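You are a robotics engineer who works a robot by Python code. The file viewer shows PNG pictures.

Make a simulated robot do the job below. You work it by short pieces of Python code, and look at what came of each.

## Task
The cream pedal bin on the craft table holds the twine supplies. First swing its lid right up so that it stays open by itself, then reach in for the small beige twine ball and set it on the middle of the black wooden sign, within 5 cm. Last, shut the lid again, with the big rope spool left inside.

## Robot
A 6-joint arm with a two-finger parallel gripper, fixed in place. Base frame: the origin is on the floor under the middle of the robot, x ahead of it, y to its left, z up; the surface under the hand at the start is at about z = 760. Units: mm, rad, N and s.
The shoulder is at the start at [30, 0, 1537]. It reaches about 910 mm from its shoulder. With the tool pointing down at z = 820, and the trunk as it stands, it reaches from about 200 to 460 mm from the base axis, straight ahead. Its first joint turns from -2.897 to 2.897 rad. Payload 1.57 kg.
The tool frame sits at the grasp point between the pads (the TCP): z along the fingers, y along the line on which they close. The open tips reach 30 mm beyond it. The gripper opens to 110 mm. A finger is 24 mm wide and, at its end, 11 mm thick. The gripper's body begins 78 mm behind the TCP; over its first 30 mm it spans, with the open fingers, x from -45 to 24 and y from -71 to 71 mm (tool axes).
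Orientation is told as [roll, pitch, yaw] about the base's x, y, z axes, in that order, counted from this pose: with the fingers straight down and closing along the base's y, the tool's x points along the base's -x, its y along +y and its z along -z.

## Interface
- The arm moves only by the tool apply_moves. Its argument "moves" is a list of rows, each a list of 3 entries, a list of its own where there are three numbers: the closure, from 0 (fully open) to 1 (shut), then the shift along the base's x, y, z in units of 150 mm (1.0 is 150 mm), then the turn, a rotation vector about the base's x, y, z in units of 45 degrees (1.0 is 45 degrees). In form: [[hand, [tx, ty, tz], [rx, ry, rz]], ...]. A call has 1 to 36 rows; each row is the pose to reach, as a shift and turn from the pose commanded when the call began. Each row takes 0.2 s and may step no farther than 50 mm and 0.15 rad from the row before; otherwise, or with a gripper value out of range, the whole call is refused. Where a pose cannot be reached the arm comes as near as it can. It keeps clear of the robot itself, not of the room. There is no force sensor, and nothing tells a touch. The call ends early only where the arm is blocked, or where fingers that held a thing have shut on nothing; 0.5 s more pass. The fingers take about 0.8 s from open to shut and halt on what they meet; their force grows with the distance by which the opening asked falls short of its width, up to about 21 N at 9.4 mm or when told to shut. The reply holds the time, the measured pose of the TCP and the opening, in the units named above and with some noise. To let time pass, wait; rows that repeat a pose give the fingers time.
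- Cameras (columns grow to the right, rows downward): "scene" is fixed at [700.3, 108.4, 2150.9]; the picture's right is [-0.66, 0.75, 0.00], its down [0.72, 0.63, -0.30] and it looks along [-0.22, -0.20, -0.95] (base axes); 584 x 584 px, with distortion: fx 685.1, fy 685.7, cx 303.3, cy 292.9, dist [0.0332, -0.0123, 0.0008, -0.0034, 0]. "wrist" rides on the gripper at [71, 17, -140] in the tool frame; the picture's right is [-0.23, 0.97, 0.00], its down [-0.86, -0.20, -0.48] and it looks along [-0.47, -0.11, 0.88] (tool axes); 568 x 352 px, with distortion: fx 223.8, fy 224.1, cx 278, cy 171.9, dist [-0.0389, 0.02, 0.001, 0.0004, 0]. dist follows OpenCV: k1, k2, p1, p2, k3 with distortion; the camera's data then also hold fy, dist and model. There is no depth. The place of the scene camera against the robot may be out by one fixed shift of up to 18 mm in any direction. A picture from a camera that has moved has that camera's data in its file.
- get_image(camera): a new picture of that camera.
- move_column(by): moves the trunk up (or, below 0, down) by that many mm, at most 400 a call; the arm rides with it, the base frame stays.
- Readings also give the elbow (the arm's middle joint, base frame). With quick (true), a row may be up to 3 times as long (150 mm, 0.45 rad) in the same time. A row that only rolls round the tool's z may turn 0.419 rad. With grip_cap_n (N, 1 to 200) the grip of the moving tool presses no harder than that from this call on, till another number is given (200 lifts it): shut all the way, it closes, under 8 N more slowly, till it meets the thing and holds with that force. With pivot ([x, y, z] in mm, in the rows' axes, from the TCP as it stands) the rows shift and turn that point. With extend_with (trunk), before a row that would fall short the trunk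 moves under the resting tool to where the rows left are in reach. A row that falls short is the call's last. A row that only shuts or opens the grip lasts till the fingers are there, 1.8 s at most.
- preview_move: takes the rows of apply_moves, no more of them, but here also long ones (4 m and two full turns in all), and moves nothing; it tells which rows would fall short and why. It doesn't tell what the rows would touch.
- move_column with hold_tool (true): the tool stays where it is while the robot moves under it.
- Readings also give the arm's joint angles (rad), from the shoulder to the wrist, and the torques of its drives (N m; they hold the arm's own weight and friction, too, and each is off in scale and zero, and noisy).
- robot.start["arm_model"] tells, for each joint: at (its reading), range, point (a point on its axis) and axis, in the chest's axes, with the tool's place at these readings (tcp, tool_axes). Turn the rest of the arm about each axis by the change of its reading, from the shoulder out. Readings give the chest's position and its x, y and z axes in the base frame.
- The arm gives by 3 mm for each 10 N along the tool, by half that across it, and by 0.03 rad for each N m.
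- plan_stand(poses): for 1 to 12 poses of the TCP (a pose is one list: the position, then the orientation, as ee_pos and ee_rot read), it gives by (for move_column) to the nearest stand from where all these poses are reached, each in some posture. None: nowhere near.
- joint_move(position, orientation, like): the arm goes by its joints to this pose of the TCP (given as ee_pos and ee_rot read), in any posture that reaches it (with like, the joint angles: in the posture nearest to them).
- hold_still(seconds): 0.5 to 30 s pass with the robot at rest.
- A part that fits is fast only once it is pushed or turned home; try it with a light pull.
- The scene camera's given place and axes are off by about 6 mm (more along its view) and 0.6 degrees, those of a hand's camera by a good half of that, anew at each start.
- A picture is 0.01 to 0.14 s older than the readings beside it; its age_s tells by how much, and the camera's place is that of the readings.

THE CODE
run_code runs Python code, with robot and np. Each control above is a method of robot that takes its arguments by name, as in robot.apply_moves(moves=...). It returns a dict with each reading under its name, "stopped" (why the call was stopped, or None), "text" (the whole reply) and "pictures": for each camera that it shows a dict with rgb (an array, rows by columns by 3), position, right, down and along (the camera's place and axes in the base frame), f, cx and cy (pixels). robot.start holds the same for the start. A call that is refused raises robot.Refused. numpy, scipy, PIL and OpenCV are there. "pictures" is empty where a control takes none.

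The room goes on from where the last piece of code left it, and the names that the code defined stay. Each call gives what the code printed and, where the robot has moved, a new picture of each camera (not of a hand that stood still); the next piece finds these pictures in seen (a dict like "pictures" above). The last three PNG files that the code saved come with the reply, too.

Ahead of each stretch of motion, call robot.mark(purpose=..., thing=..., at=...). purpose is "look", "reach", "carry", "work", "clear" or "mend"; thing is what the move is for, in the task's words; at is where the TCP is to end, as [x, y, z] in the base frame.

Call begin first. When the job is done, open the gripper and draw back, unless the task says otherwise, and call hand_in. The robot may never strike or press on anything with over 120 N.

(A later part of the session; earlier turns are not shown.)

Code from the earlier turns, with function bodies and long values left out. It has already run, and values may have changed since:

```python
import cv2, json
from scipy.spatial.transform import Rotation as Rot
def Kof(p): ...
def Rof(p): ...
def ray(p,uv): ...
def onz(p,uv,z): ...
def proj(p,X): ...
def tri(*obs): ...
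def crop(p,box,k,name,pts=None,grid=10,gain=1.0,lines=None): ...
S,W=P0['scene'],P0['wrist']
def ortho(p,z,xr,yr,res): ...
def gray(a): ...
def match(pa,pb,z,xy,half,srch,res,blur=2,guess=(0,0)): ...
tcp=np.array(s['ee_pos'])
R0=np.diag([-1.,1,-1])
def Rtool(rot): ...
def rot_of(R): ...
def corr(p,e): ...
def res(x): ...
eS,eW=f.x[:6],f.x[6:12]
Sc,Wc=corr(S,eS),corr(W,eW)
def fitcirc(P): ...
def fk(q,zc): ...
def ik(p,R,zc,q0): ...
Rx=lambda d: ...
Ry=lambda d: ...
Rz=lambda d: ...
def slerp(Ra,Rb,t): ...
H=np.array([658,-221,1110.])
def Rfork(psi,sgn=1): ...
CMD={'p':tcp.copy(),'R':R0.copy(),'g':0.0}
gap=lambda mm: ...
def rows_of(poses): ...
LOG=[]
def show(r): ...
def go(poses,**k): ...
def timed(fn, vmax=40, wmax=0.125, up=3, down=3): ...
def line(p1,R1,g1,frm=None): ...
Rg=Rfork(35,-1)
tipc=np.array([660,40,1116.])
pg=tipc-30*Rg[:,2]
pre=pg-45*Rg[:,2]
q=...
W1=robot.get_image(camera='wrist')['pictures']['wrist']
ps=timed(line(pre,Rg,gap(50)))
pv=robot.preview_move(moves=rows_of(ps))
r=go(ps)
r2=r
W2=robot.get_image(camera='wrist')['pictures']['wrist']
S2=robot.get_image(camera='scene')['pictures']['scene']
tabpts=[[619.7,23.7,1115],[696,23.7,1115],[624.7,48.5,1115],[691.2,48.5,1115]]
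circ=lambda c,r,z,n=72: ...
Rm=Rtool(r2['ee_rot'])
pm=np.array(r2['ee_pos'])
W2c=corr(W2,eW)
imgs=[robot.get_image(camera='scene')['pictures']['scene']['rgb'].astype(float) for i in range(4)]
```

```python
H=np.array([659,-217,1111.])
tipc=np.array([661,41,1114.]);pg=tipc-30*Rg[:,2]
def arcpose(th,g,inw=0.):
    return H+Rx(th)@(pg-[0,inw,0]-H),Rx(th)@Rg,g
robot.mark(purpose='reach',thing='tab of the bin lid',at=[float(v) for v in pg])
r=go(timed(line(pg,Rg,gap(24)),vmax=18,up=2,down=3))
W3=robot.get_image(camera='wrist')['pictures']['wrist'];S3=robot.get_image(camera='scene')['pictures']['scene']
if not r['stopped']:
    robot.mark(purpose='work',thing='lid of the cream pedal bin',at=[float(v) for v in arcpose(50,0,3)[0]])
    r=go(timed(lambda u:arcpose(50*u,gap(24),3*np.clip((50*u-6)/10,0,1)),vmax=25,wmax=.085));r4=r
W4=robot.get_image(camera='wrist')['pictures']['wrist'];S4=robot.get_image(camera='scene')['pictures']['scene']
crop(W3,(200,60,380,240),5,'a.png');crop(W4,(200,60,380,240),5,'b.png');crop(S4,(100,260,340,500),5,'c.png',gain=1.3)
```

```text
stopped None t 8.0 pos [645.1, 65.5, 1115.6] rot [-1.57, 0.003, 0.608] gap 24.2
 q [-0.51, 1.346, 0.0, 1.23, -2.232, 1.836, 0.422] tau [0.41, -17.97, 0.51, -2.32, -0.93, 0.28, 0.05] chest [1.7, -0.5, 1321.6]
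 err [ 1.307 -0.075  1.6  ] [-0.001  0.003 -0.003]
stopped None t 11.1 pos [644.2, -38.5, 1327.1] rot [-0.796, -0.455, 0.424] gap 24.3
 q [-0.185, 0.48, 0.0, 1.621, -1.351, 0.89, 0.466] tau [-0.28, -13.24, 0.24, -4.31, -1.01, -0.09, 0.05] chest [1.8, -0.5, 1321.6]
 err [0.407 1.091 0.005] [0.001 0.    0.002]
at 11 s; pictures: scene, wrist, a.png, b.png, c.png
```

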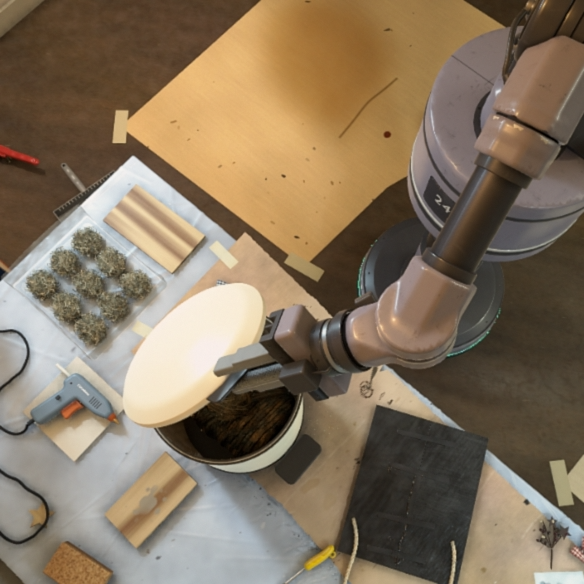

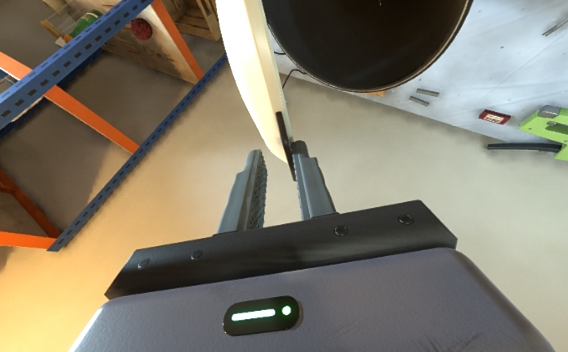

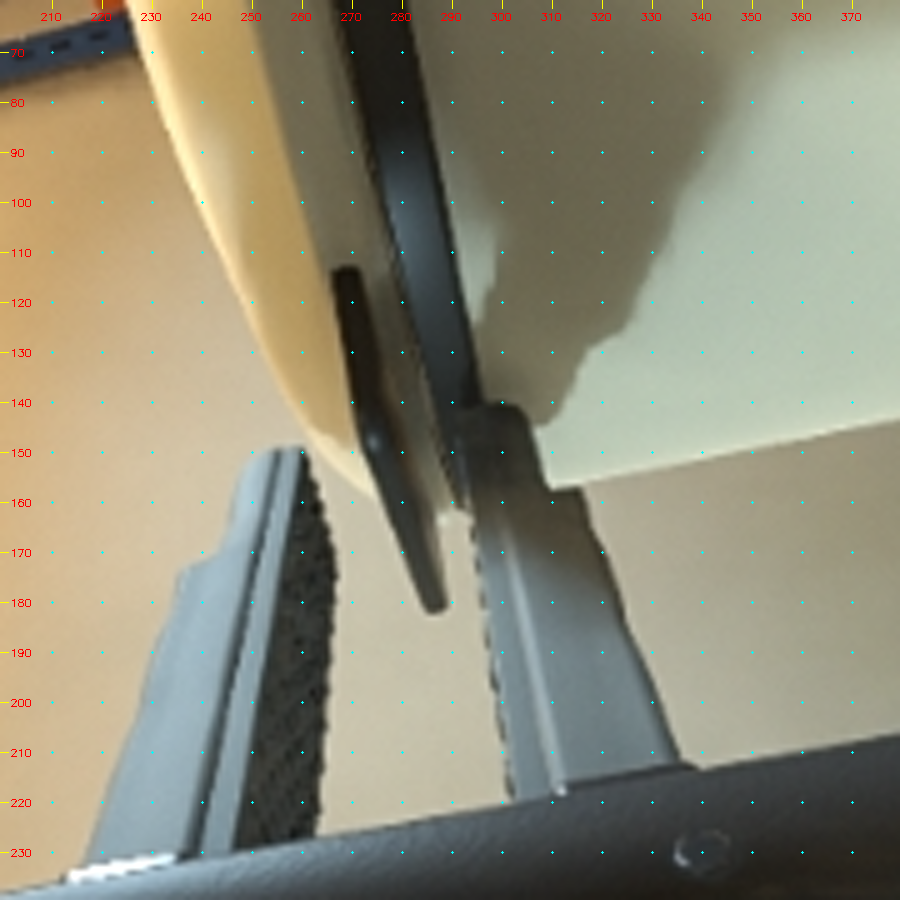

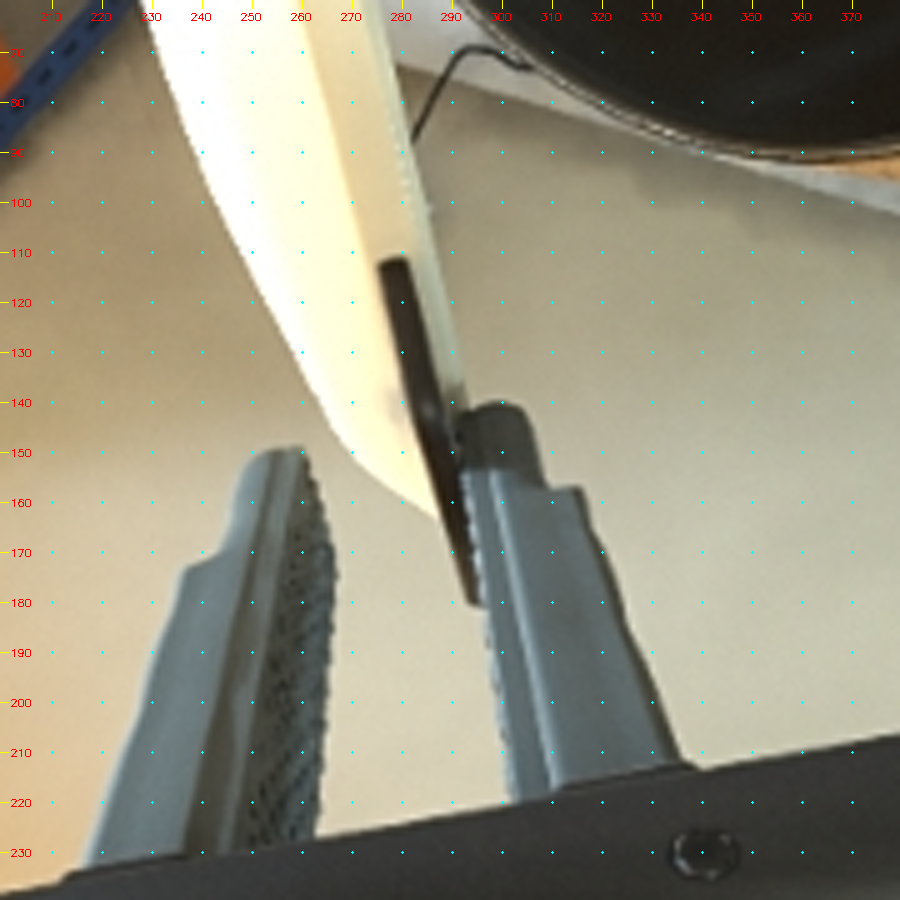

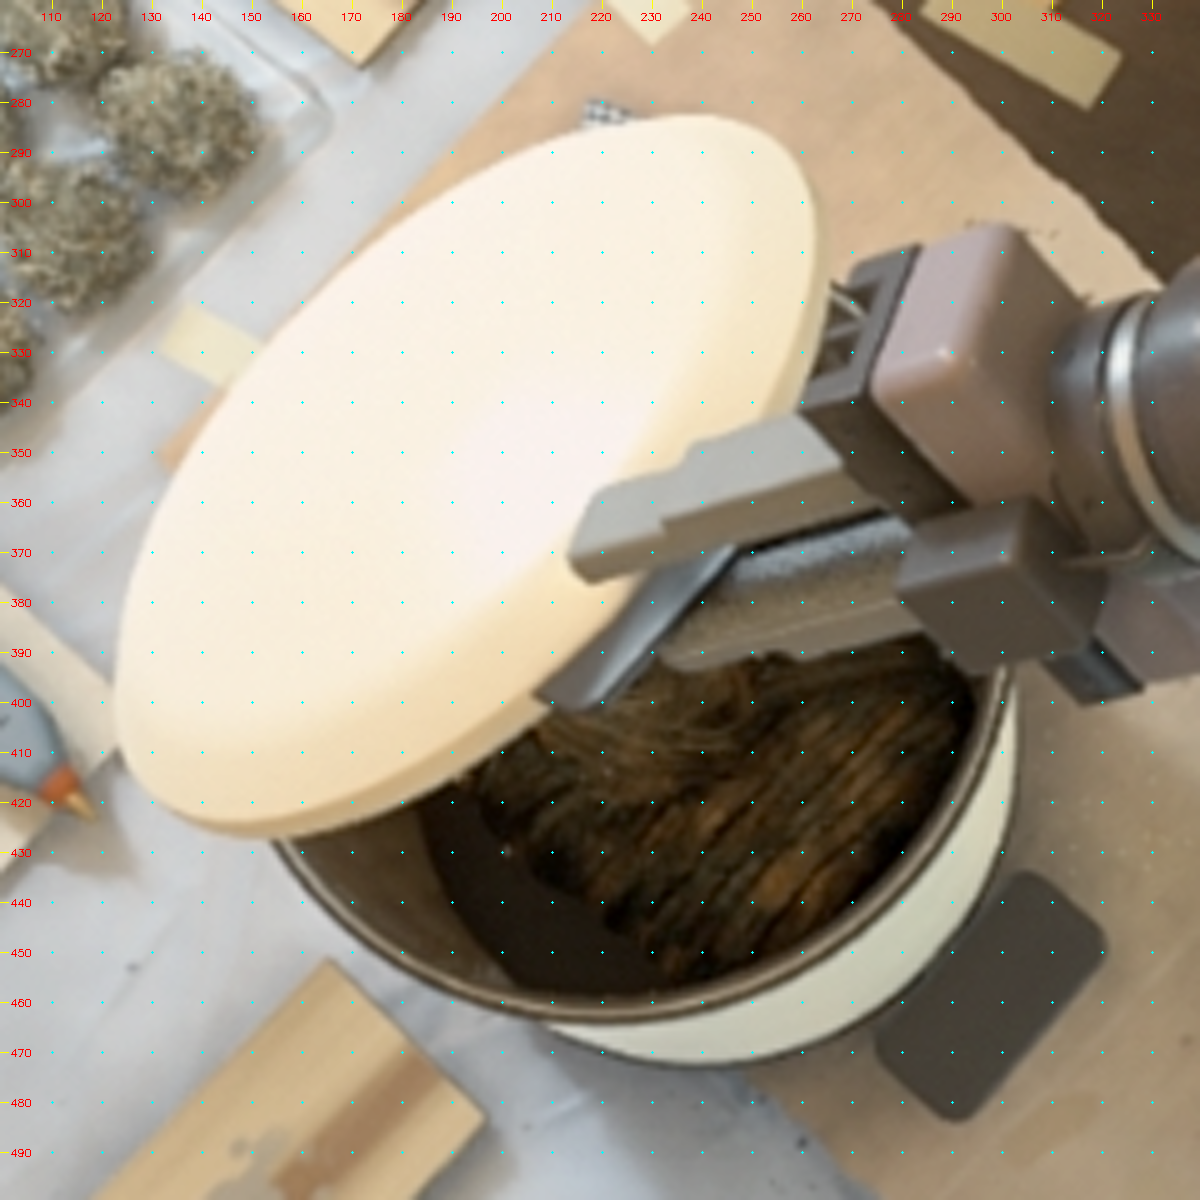

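```python
robot.mark(purpose='work',thing='lid of the cream pedal bin',at=[float(v) for v in arcpose(92,0,5)[0]])
r=go(timed(lambda u:arcpose(50+42*u,gap(24),3+2*u),vmax=25,wmax=.085));r5=r
W5=robot.get_image(camera='wrist')['pictures']['wrist'];S5=robot.get_image(camera='scene')['pictures']['scene']
crop(W5,(200,60,380,240),5,'a.png');crop(S5,(70,220,340,500),4,'b.png',gain=1.5);crop(W5,(230,0,500,200),4,'c.png',gain=1.8)
```

```text
stopped None t 13.8 pos [643.0, -228.3, 1389.9] rot [0.043, -0.611, -0.021] gap 24.2
 q [0.463, 0.552, 0.0, 1.154, 0.072, 1.077, -0.89] tau [0.58, -14.7, 0.42, -4.4, 0.32, -0.48, 0.1] chest [1.7, -0.2, 1321.6]
 err [-0.793  1.385  1.599] [ 0.    -0.001  0.004]
at 14 s; pictures: scene, wrist, a.png, b.png, c.png
```

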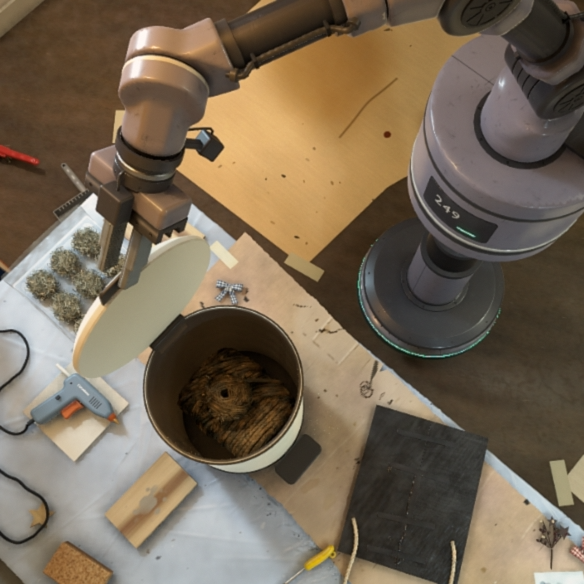

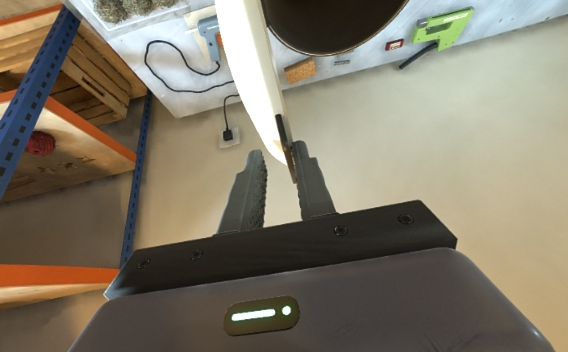

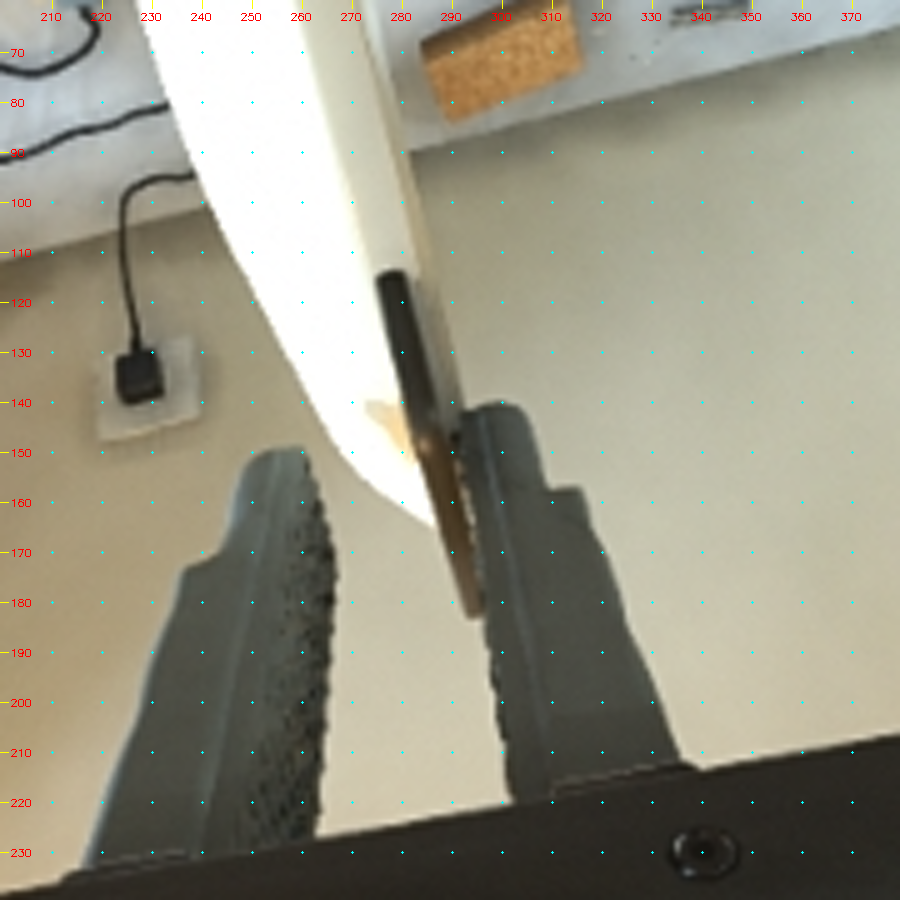

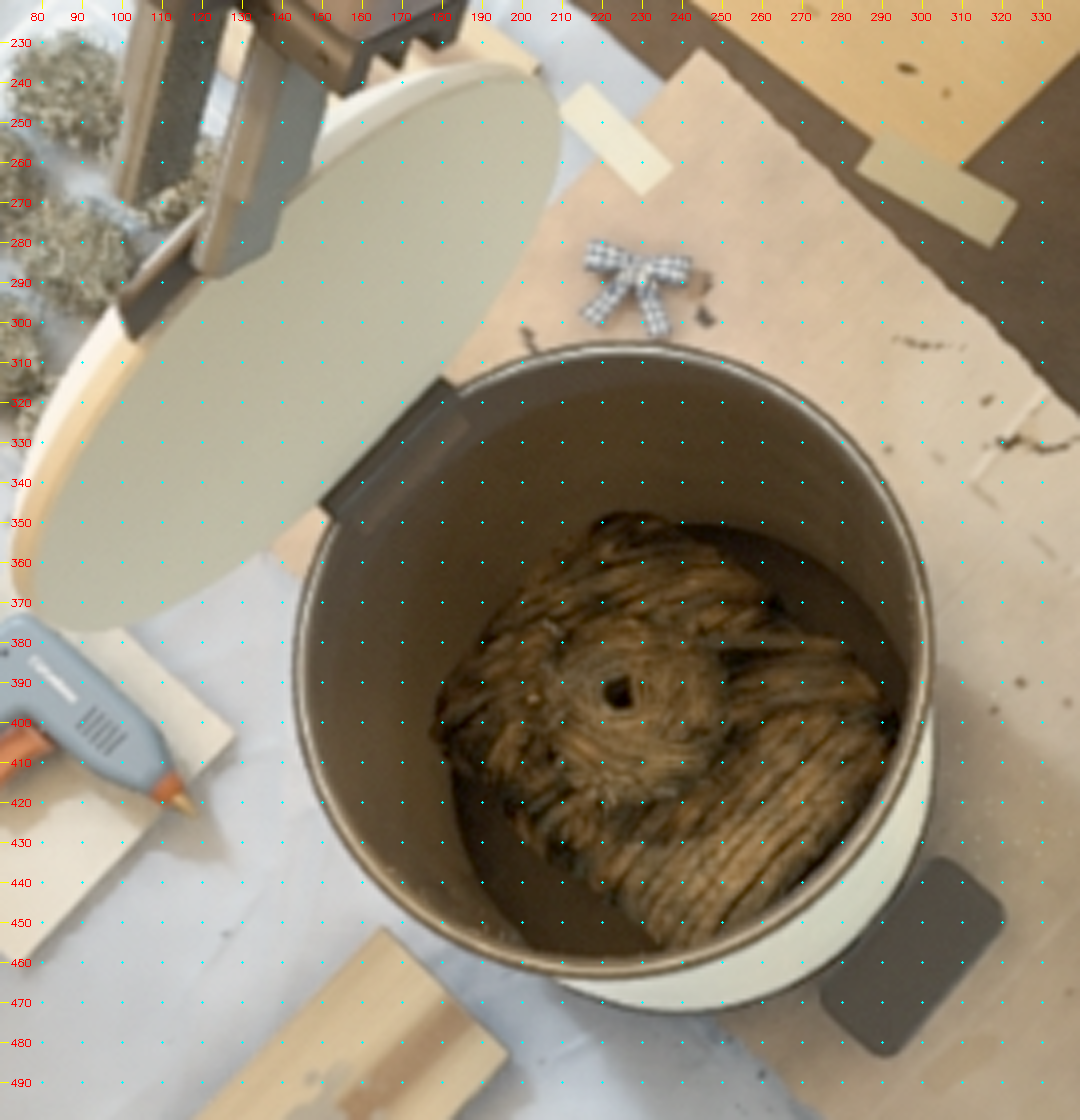

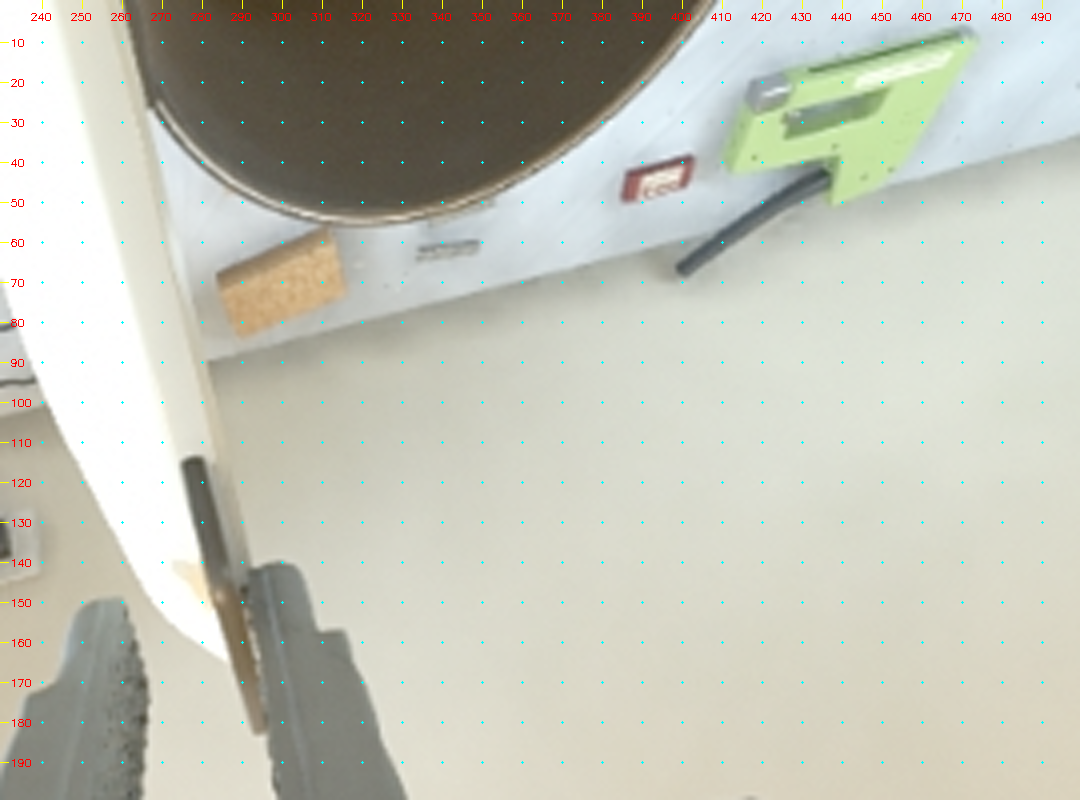

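```python
def pic(c,n=1):
    ps=[robot.get_image(camera=c) for i in range(n)]
    p=dict(ps[-1]['pictures'][c]);p['rgb']=np.mean([x['pictures'][c]['rgb'] for x in ps],0).round().astype(np.uint8)
    for k in('position','right','down','along'):p[k]=np.mean([x['pictures'][c][k] for x in ps],0)
    p['reply']={k:v for k,v in ps[-1].items() if k!='pictures'}
    return p
def shift(pa,pb,box):
    x0,y0,x1,y1=box;A=gray(pa['rgb'])[y0:y1,x0:x1];B=gray(pb['rgb'])[y0:y1,x0:x1]
    M=np.eye(2,3,dtype=np.float32)
    try: c,M=cv2.findTransformECC(A,B,M,cv2.MOTION_TRANSLATION);return M[:,2],round(c,3)
    except Exception as e: return None
Wn=pic('wrist',3);Sn=pic('scene',3);print(Wn['reply'])
print(shift(W5,Wn,(268,105,290,128)),shift(S5,Sn,(65,320,130,380)),shift(S,Sn,(205,466,325,490)))
crop(Wn,(260,100,320,200),10,'a.png',gain=1.5);crop(W4,(260,100,320,200),10,'b.png',gain=1.5);crop(Sn,(85,240,165,320),12,'c.png')
```

```text
{'stopped': None, 'text': 'taken', 'taken': ''}
(array([-0.025,  0.017], dtype=float32), 1.0) (array([ 0.006, -0.   ], dtype=float32), 1.0) (array([-0.057,  0.041], dtype=float32), 0.997)
at 14 s; pictures: a.png, b.png, c.png
```

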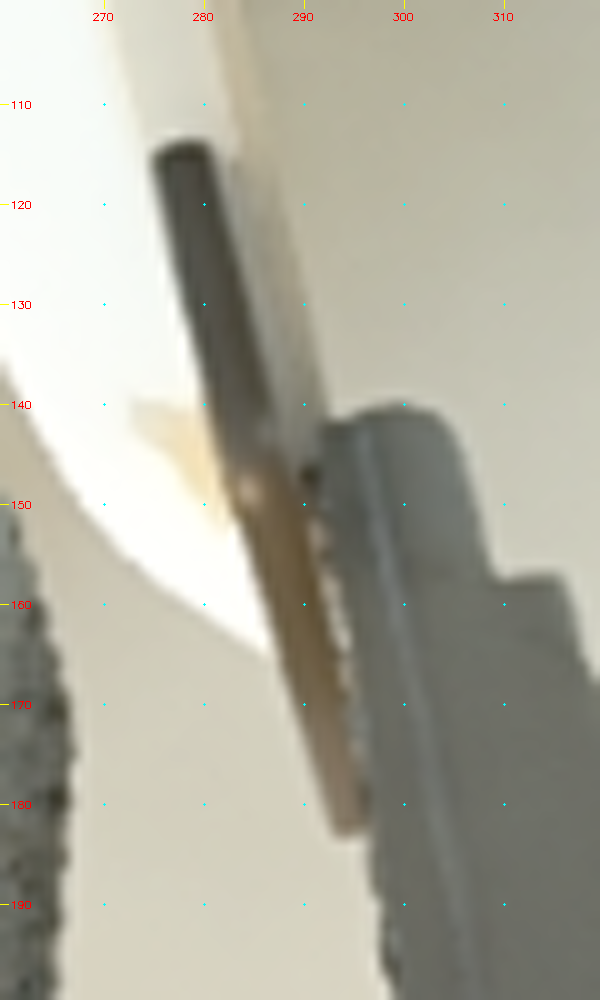

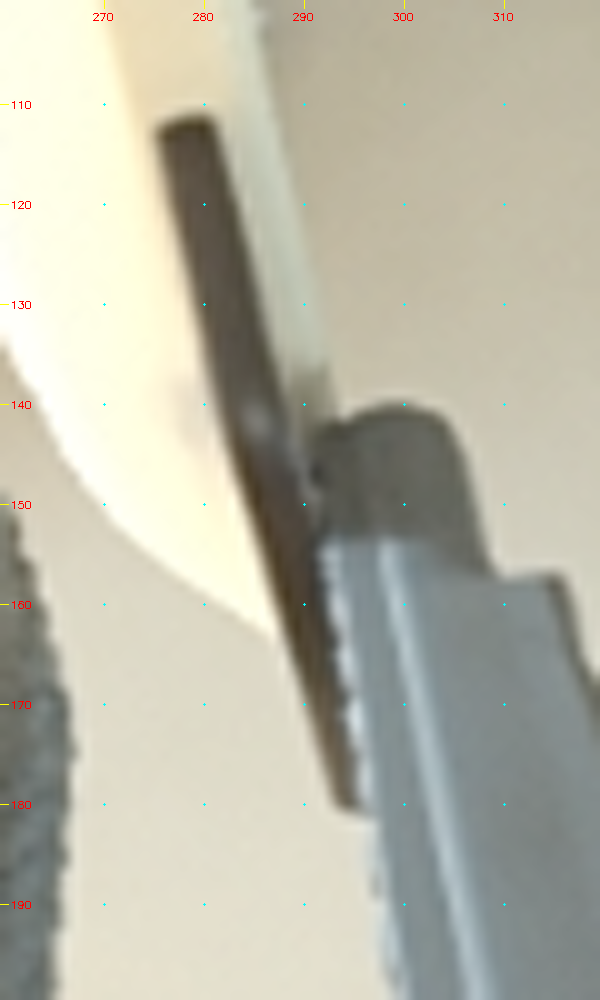

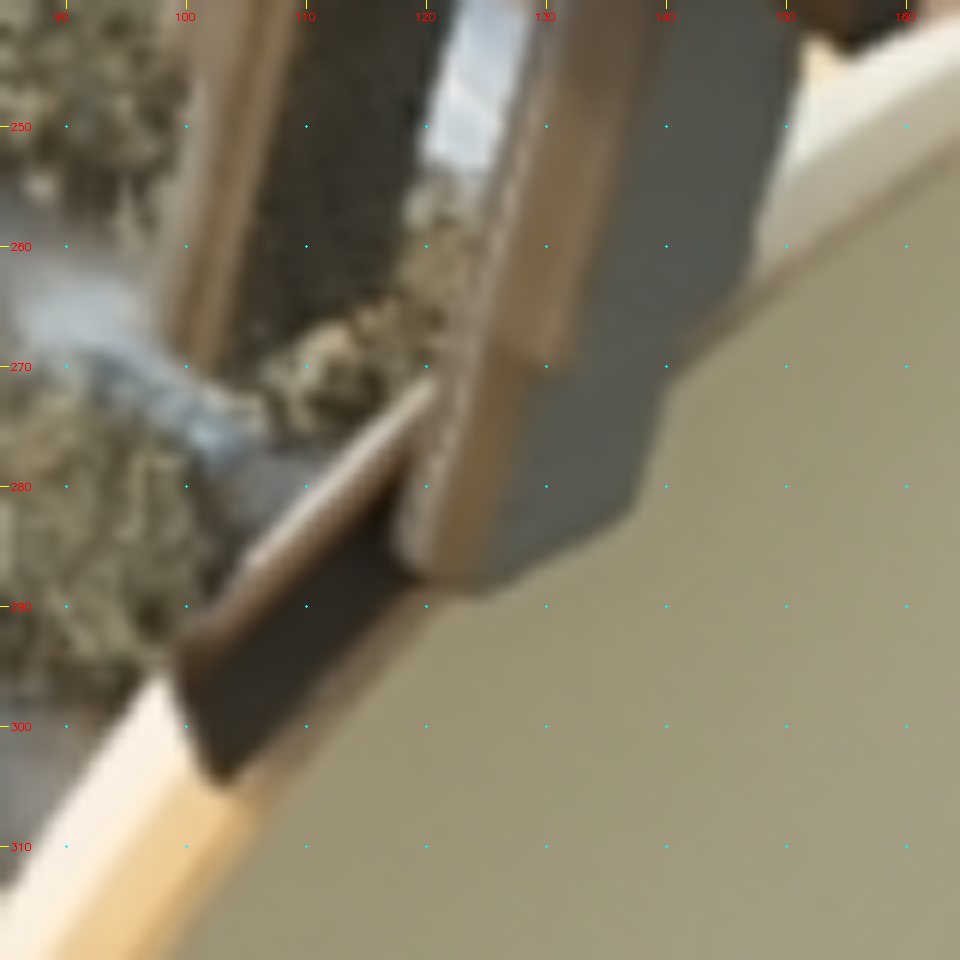

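```python
robot.mark(purpose='work',thing='lid of the cream pedal bin',at=[float(v) for v in arcpose(99,0,2)[0]])
r=go(timed(lambda u:arcpose(92+7*u,gap(24),5-3*min(1,2*u)),vmax=12,wmax=.04,up=2,down=2));r6=r
W6=pic('wrist',2);S6=pic('scene',2)
print(shift(W5,W6,(268,105,290,128)),shift(S5,S6,(200,440,300,470)),shift(S5,S6,(240,305,305,360)),shift(S,S6,(205,466,325,490)))
crop(W6,(200,60,380,240),5,'a.png');crop(S6,(40,200,340,500),4,'b.png',gain=1.5)
```

```text
stopped None t 15.2 pos [643.3, -259.7, 1389.1] rot [0.193, -0.601, -0.105] gap 26.0
 q [0.555, 0.66, 0.0, 0.979, 0.136, 1.274, -1.005] tau [6.56, -14.99, 0.16, -4.54, -0.83, -1.69, 0.09] chest [1.4, 1.1, 1322.5]
 err [-0.493  4.155  1.449] [0.002 0.001 0.005]
(array([ 1.28 , -1.036], dtype=float32), 0.984) (array([-0.268, -1.478], dtype=float32), 0.973) (array([-1.722, -1.317], dtype=float32), 0.995) (array([-0.17 , -0.318], dtype=float32), 0.969)
at 15 s; pictures: scene, wrist, a.png, b.png
```

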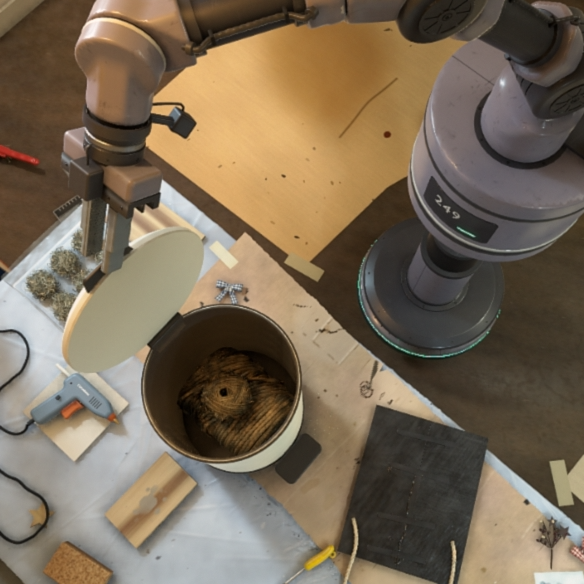

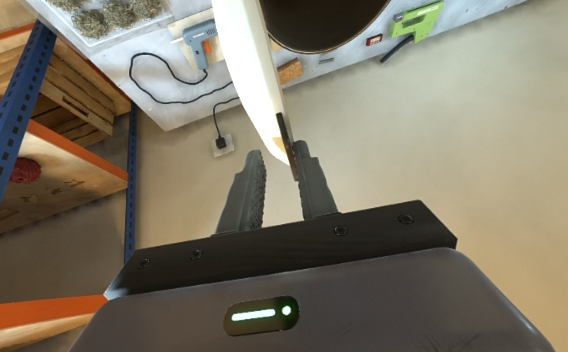

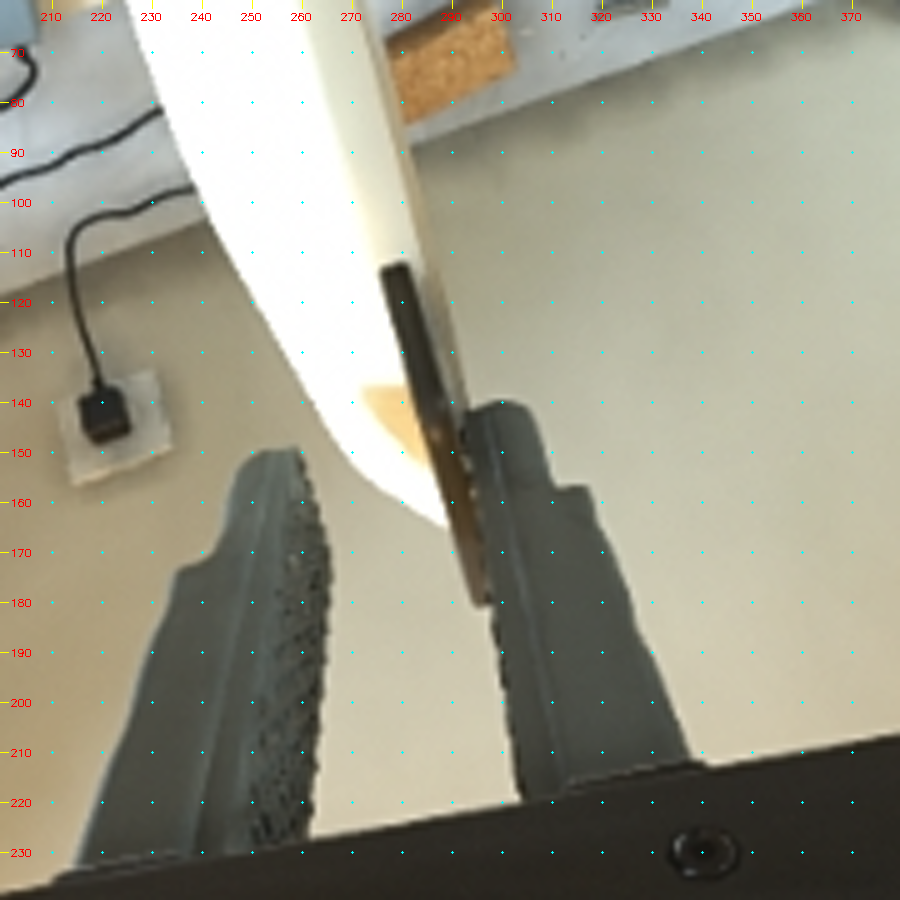

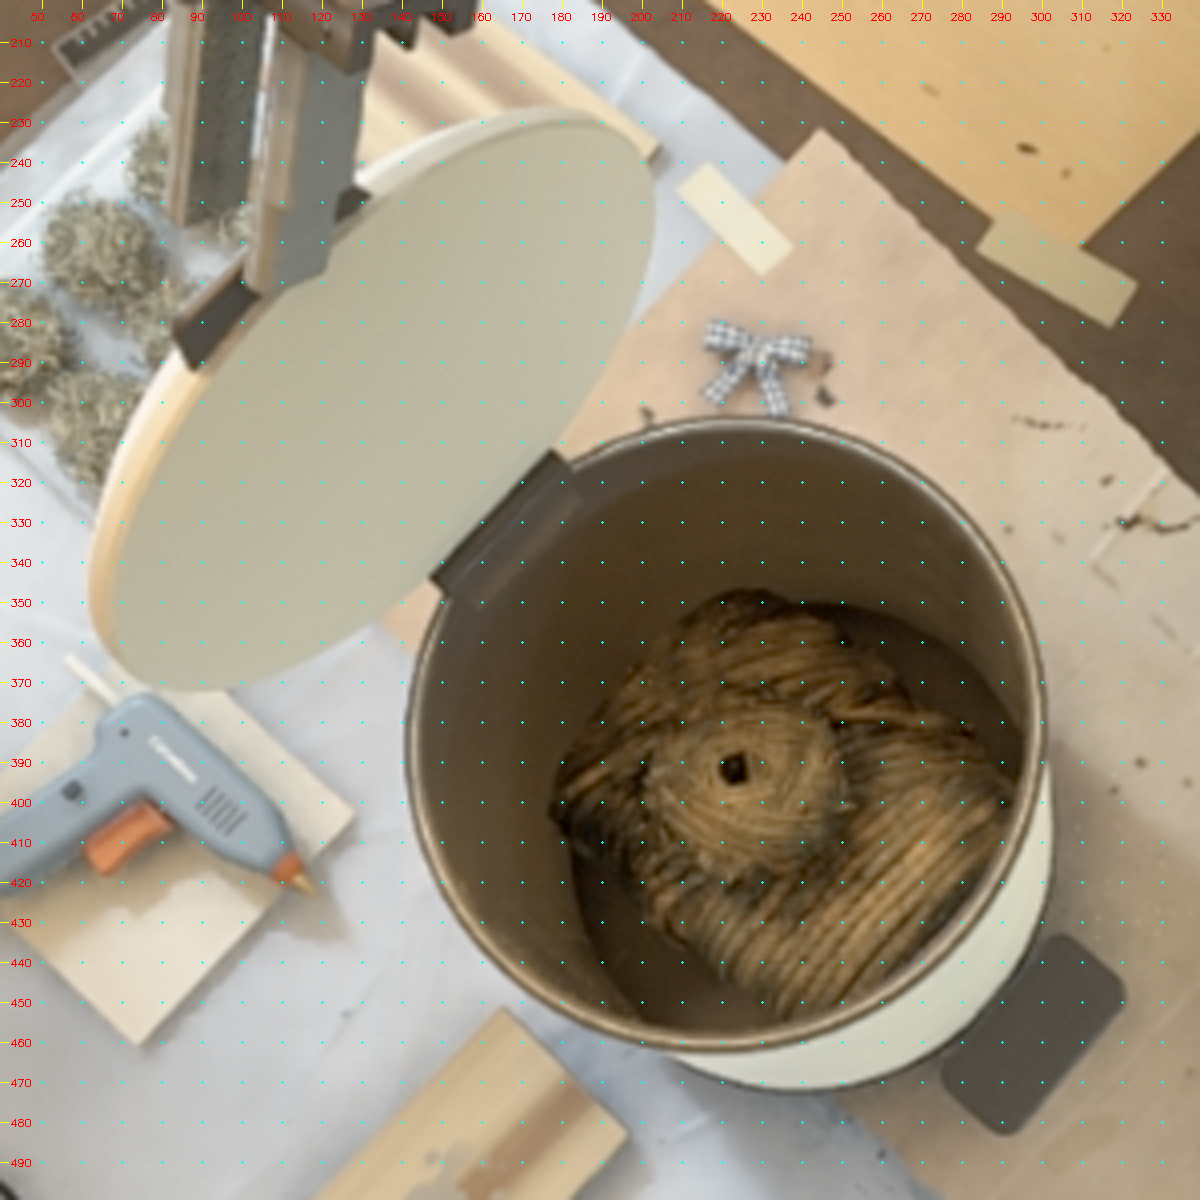

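```python
from scipy.interpolate import PchipInterpolator
def spline(keys,frm=None):
    K=[frm if frm else (CMD['p'].copy(),CMD['R'].copy(),CMD['g'])]+[(np.array(p,float),R,g) for p,R,g in keys]
    Rb=K[len(K)//2][1]
    V=np.array([np.r_[p,Rot.from_matrix(R@Rb.T).as_rotvec(),g] for p,R,g in K])
    d=np.maximum(np.linalg.norm(np.diff(V[:,:3],axis=0),axis=1),300*np.linalg.norm(np.diff(V[:,3:6],axis=0),axis=1))+1e-3
    t=np.r_[0,np.cumsum(d)]/d.sum();f=PchipInterpolator(t,V)
    def fn(u):
        v=f(u);return v[:3],Rot.from_rotvec(v[3:6]).as_matrix()@Rb,float(np.clip(v[6],0,1))
    return fn
def boxpts(x,y,z,st=8):
    g=[np.linspace(a,b,max(2,int(abs(b-a)/st)+1)) for a,b in(x,y,z)];return np.array(np.meshgrid(*g)).reshape(3,-1).T
BODY=np.r_[boxpts((-25,25),(-72,72),(-135,-78)),boxpts((-70,-25),(-20,20),(-150,-95)),boxpts((50,98),(-5,42),(-175,-122)),boxpts((-38,38),(-38,38),(-200,-135)),boxpts((-55,55),(-60,60),(-290,-200),14)]
def handpts(p,R,g):
    h=55*(1-g)
    F=np.r_[boxpts((-12,12),(h,h+11),(-5,30),4),boxpts((-12,12),(h,h+16),(-78,-5),5)]
    return np.r_[F,F*[1,-1,1],BODY]@R.T+p
C=np.array([659,-96.])
def clear(p,R,g,lid=95):
    P=handpts(p,R,g)
    rr=np.linalg.norm(P[:,:2]-C,axis=1);dwall=np.hypot(np.maximum(abs(rr-122)-5,0),np.maximum(P[:,2]-1110,0)).min()
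    L=(P-H)@Rx(lid)+H;rr=np.linalg.norm(L[:,:2]-C,axis=1)
    top=np.interp(rr,[0,110,125],[1150,1136,1120])
    dl=np.hypot(np.maximum(rr-125,0),np.maximum(np.maximum(L[:,2]-top,1109-L[:,2]),0)).min()
    dt=np.linalg.norm(np.maximum(abs(L-[659,36,1114.5])-[38,14.5,2.5],0),axis=1).min()
    return np.round([dwall,dl,dt],1)
for z in(950,1000,1050):print(onz(Sc,(227.5,397),z),onz(Sc,(224,392.5),z))
pa,Ra,_=arcpose(95.5,0,2)
rel=[arcpose(98,gap(24),2),arcpose(96.7,gap(28),2),arcpose(95.5,gap(34),2)]
above=np.array([657,-102,1185.])
fn=spline([(pa-38*Ra[:,2],Ra,gap(36)),([620,-165,1408],slerp(Ra,R0,.12),gap(40)),([636,-112,1320],slerp(Ra,R0,.5),gap(75)),(above,R0,0.)],frm=rel[-1])
ps=rel+timed(fn,vmax=36,up=3)
for x in ps:print(x[0],round(x[2],2),clear(*x))
print(robot.preview_move(moves=rows_of(ps))['text'])
```

```text
[ 664.883 -102.677  950.   ] [ 663.092 -112.676  950.   ]
[ 666.632  -93.482 1000.   ] [ 664.915 -103.066 1000.   ]
[ 668.381  -84.287 1050.   ] [ 666.739  -93.455 1050.   ]
[ 643.793 -259.019 1388.427] 0.78 [249.5   3.5   0. ]
[ 643.793 -252.714 1389.308] 0.75 [249.7   3.9   4.1]
[ 643.793 -246.878 1389.995] 0.69 [250.   10.4  12.7]
[ 637.609 -248.405 1399.167] 0.69 [259.3  16.2  12.2]
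[ 624.851 -249.796 1417.441] 0.68 [277.9  34.6  16. ]
[ 620.573 -221.176 1417.967] 0.66 [275.2  31.6   6.9]
[ 620.121 -188.    1413.324] 0.65 [269.   33.6  26. ]
[ 620.442 -156.421 1403.213] 0.62 [259.6  53.2  54.4]
[ 624.888 -134.818 1378.239] 0.52 [236.3  64.6  64.1]
[ 630.674 -120.04  1348.784] 0.41 [209.   67.2  63.1]
[ 636.509 -111.565 1316.986] 0.31 [179.4  62.4  55.9]
[ 641.918 -107.438 1284.18 ] 0.22 [148.7  54.5  57.5]
[ 647.127 -104.436 1251.22 ] 0.14 [118.6  55.5  60.2]
[ 652.151 -102.613 1218.145] 0.06 [89.5 54.4 62.8]
[ 655.402 -102.068 1196.053] 0.02 [71.2 50.7 66.5]
[ 657. -102. 1185.] 0.0 [62.7 48.7 70.8]
every row is in reach
at 15 s; pictures: scene, wrist
```

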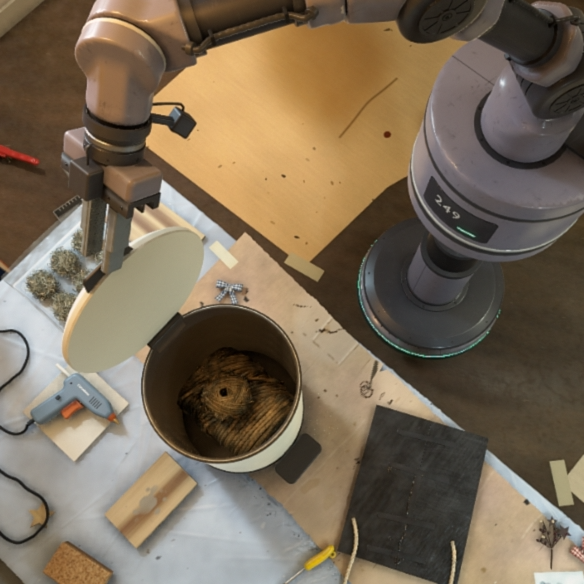

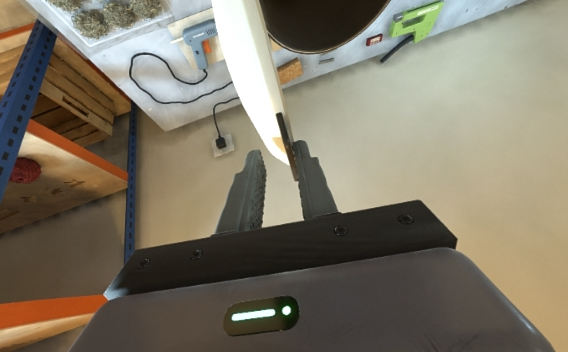

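```python
robot.mark(purpose='clear',thing='lid of the cream pedal bin',at=[float(v) for v in rel[-1][0]])
r=go(rel);r7=r
W7=pic('wrist',2);S7=pic('scene',2)
print(shift(S5,S7,(240,305,305,360)),shift(S,S7,(205,466,325,490)))
W7c=corr(W7,eW)
def lidpts(a): return (np.r_[[[621,24.5,1114.5],[696,24.5,1114.5],[625,50,1114.5],[691,50,1114.5]],circ(C,125,1110)]-H)@Rx(a).T+H
crop(W7,(200,60,380,240),5,'a.png',pts=proj(W7c,lidpts(95)));crop(S7,(40,200,340,500),4,'b.png',gain=1.5,pts=proj(Sc,lidpts(95)))
```

```text
stopped None t 16.6 pos [642.0, -246.1, 1390.3] rot [0.115, -0.61, -0.066] gap 34.0
 q [0.511, 0.597, 0.0, 1.073, 0.11, 1.173, -0.951] tau [-0.44, -15.3, 0.68, -4.72, 0.43, -0.41, 0.21] chest [0.3, -1.2, 1321.6]
 err [-1.793  0.778  0.305] [-0.002 -0.002 -0.   ]
(array([ 0.133, -0.202], dtype=float32), 0.997) (array([ 0.107, -0.304], dtype=float32), 0.972)
at 17 s; pictures: scene, wrist, a.png, b.png
```

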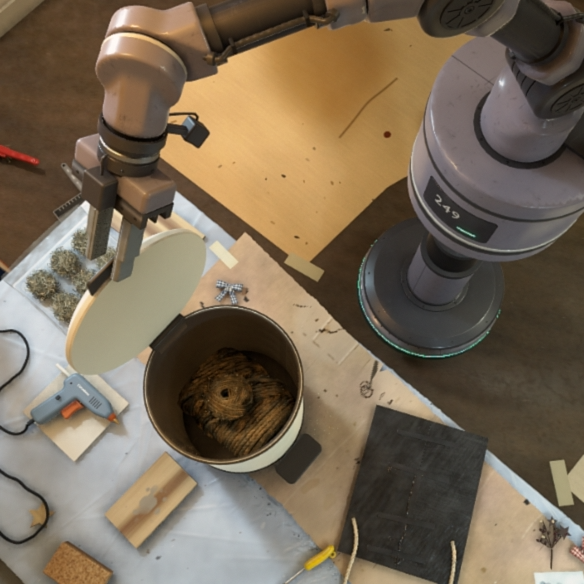

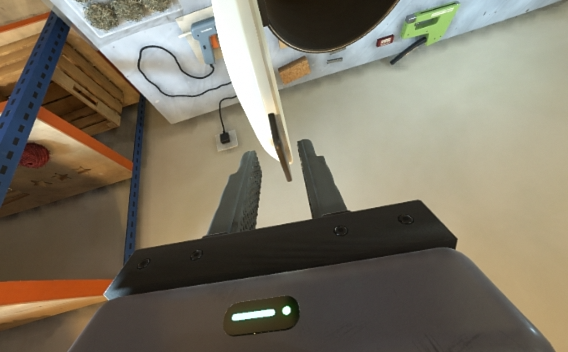

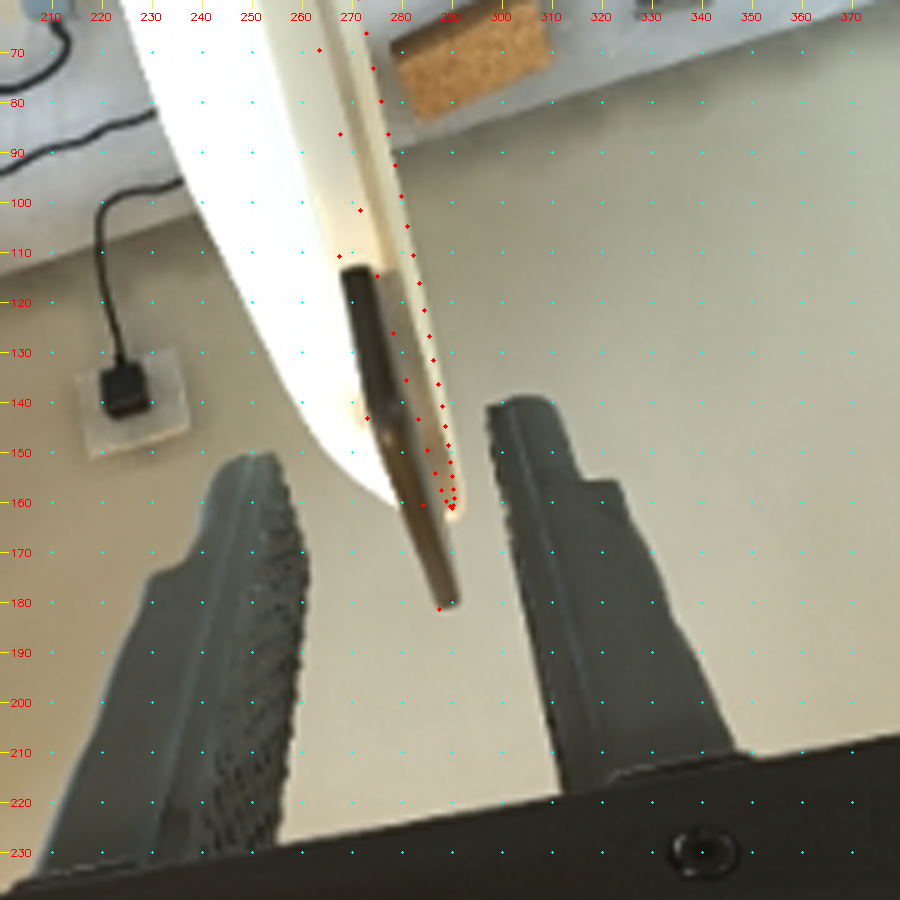

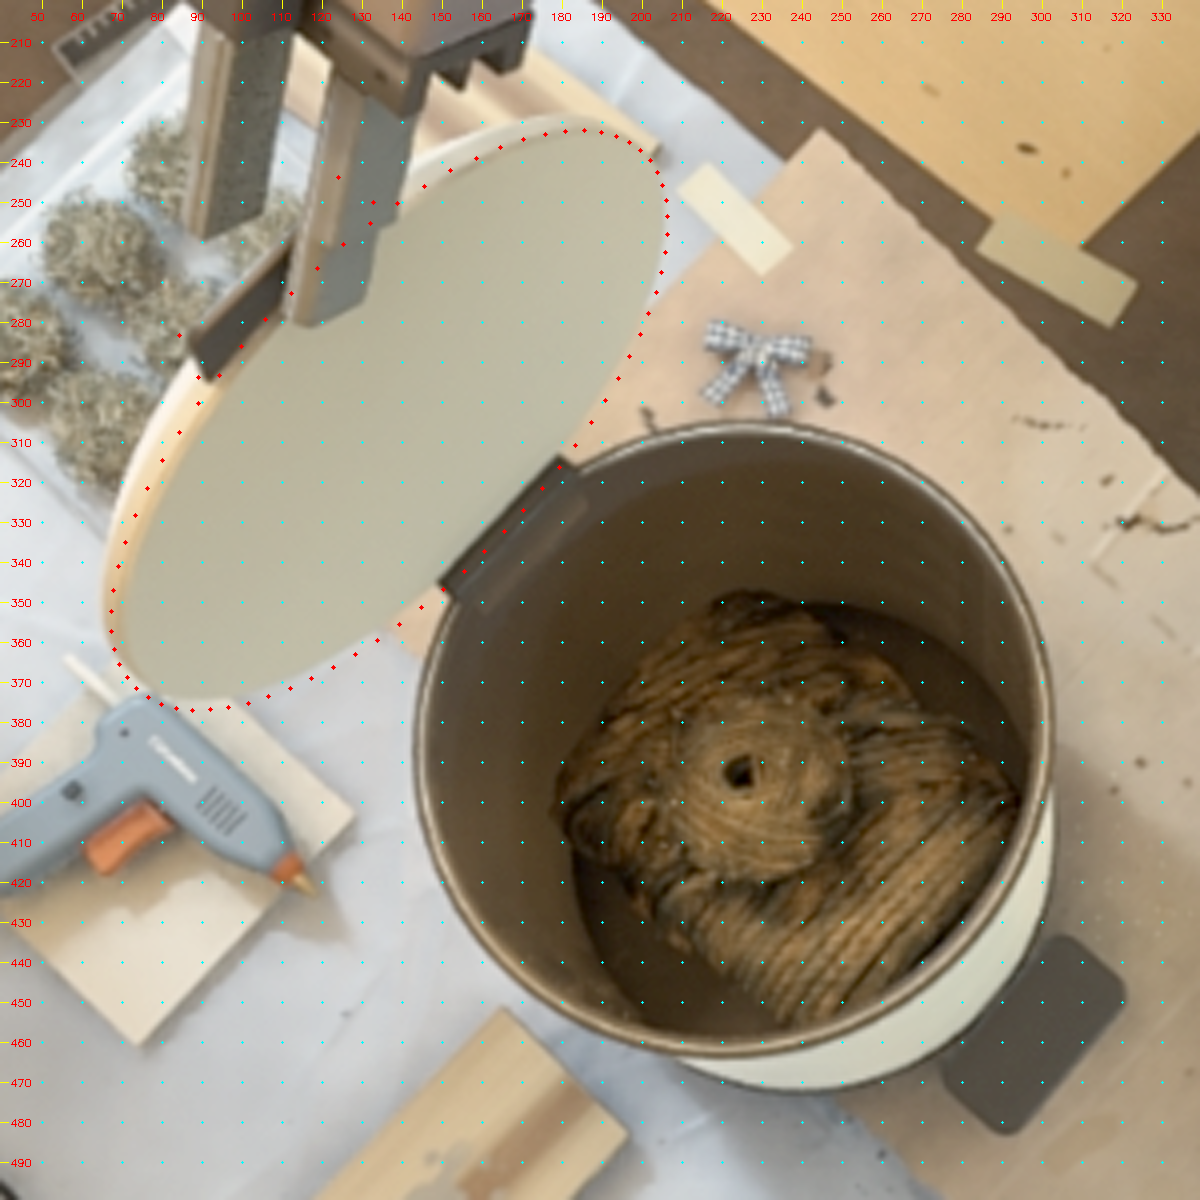

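```python
above=np.array([665,-98,1175.])
fn=spline([(pa-50*Ra[:,2],Ra,gap(34)),([614,-165,1416],slerp(Ra,R0,.1),gap(38)),([638,-110,1320],slerp(Ra,R0,.5),gap(75)),(above,R0,0.)])
ps=timed(fn,vmax=34,up=3)
print(np.min([clear(*x) for x in ps],0))
pv=robot.preview_move(moves=rows_of(ps))['text'];print(pv)
if pv.startswith('every'):
    robot.mark(purpose='reach',thing='small beige twine ball',at=[float(v) for v in above])
    r=go(ps);r8=r
    W8=pic('wrist',3);S8=pic('scene')
    crop(W8,(150,0,400,230),5,'a.png',gain=1.6,pts=proj(corr(W8,eW),np.r_[[onz(Sc,(224.3,392.7),z) for z in range(900,1101,25)],circ(C,122,1109)]))
```

```text
[58.3 16.  12. ]
every row is in reach
stopped None t 19.9 pos [665.1, -97.9, 1174.7] rot [0.001, 0.006, -0.001] gap 107.8
 q [0.154, 1.122, 0.0, 0.625, -0.506, 1.677, -0.661] tau [0.1, -19.31, 0.12, -3.81, -0.04, -0.05, 0.02] chest [0.4, -1.0, 1321.7]
 err [ 0.1  0.1 -0.3] [ 0.001  0.006 -0.001]
at 20 s; pictures: scene, wrist, a.png
```

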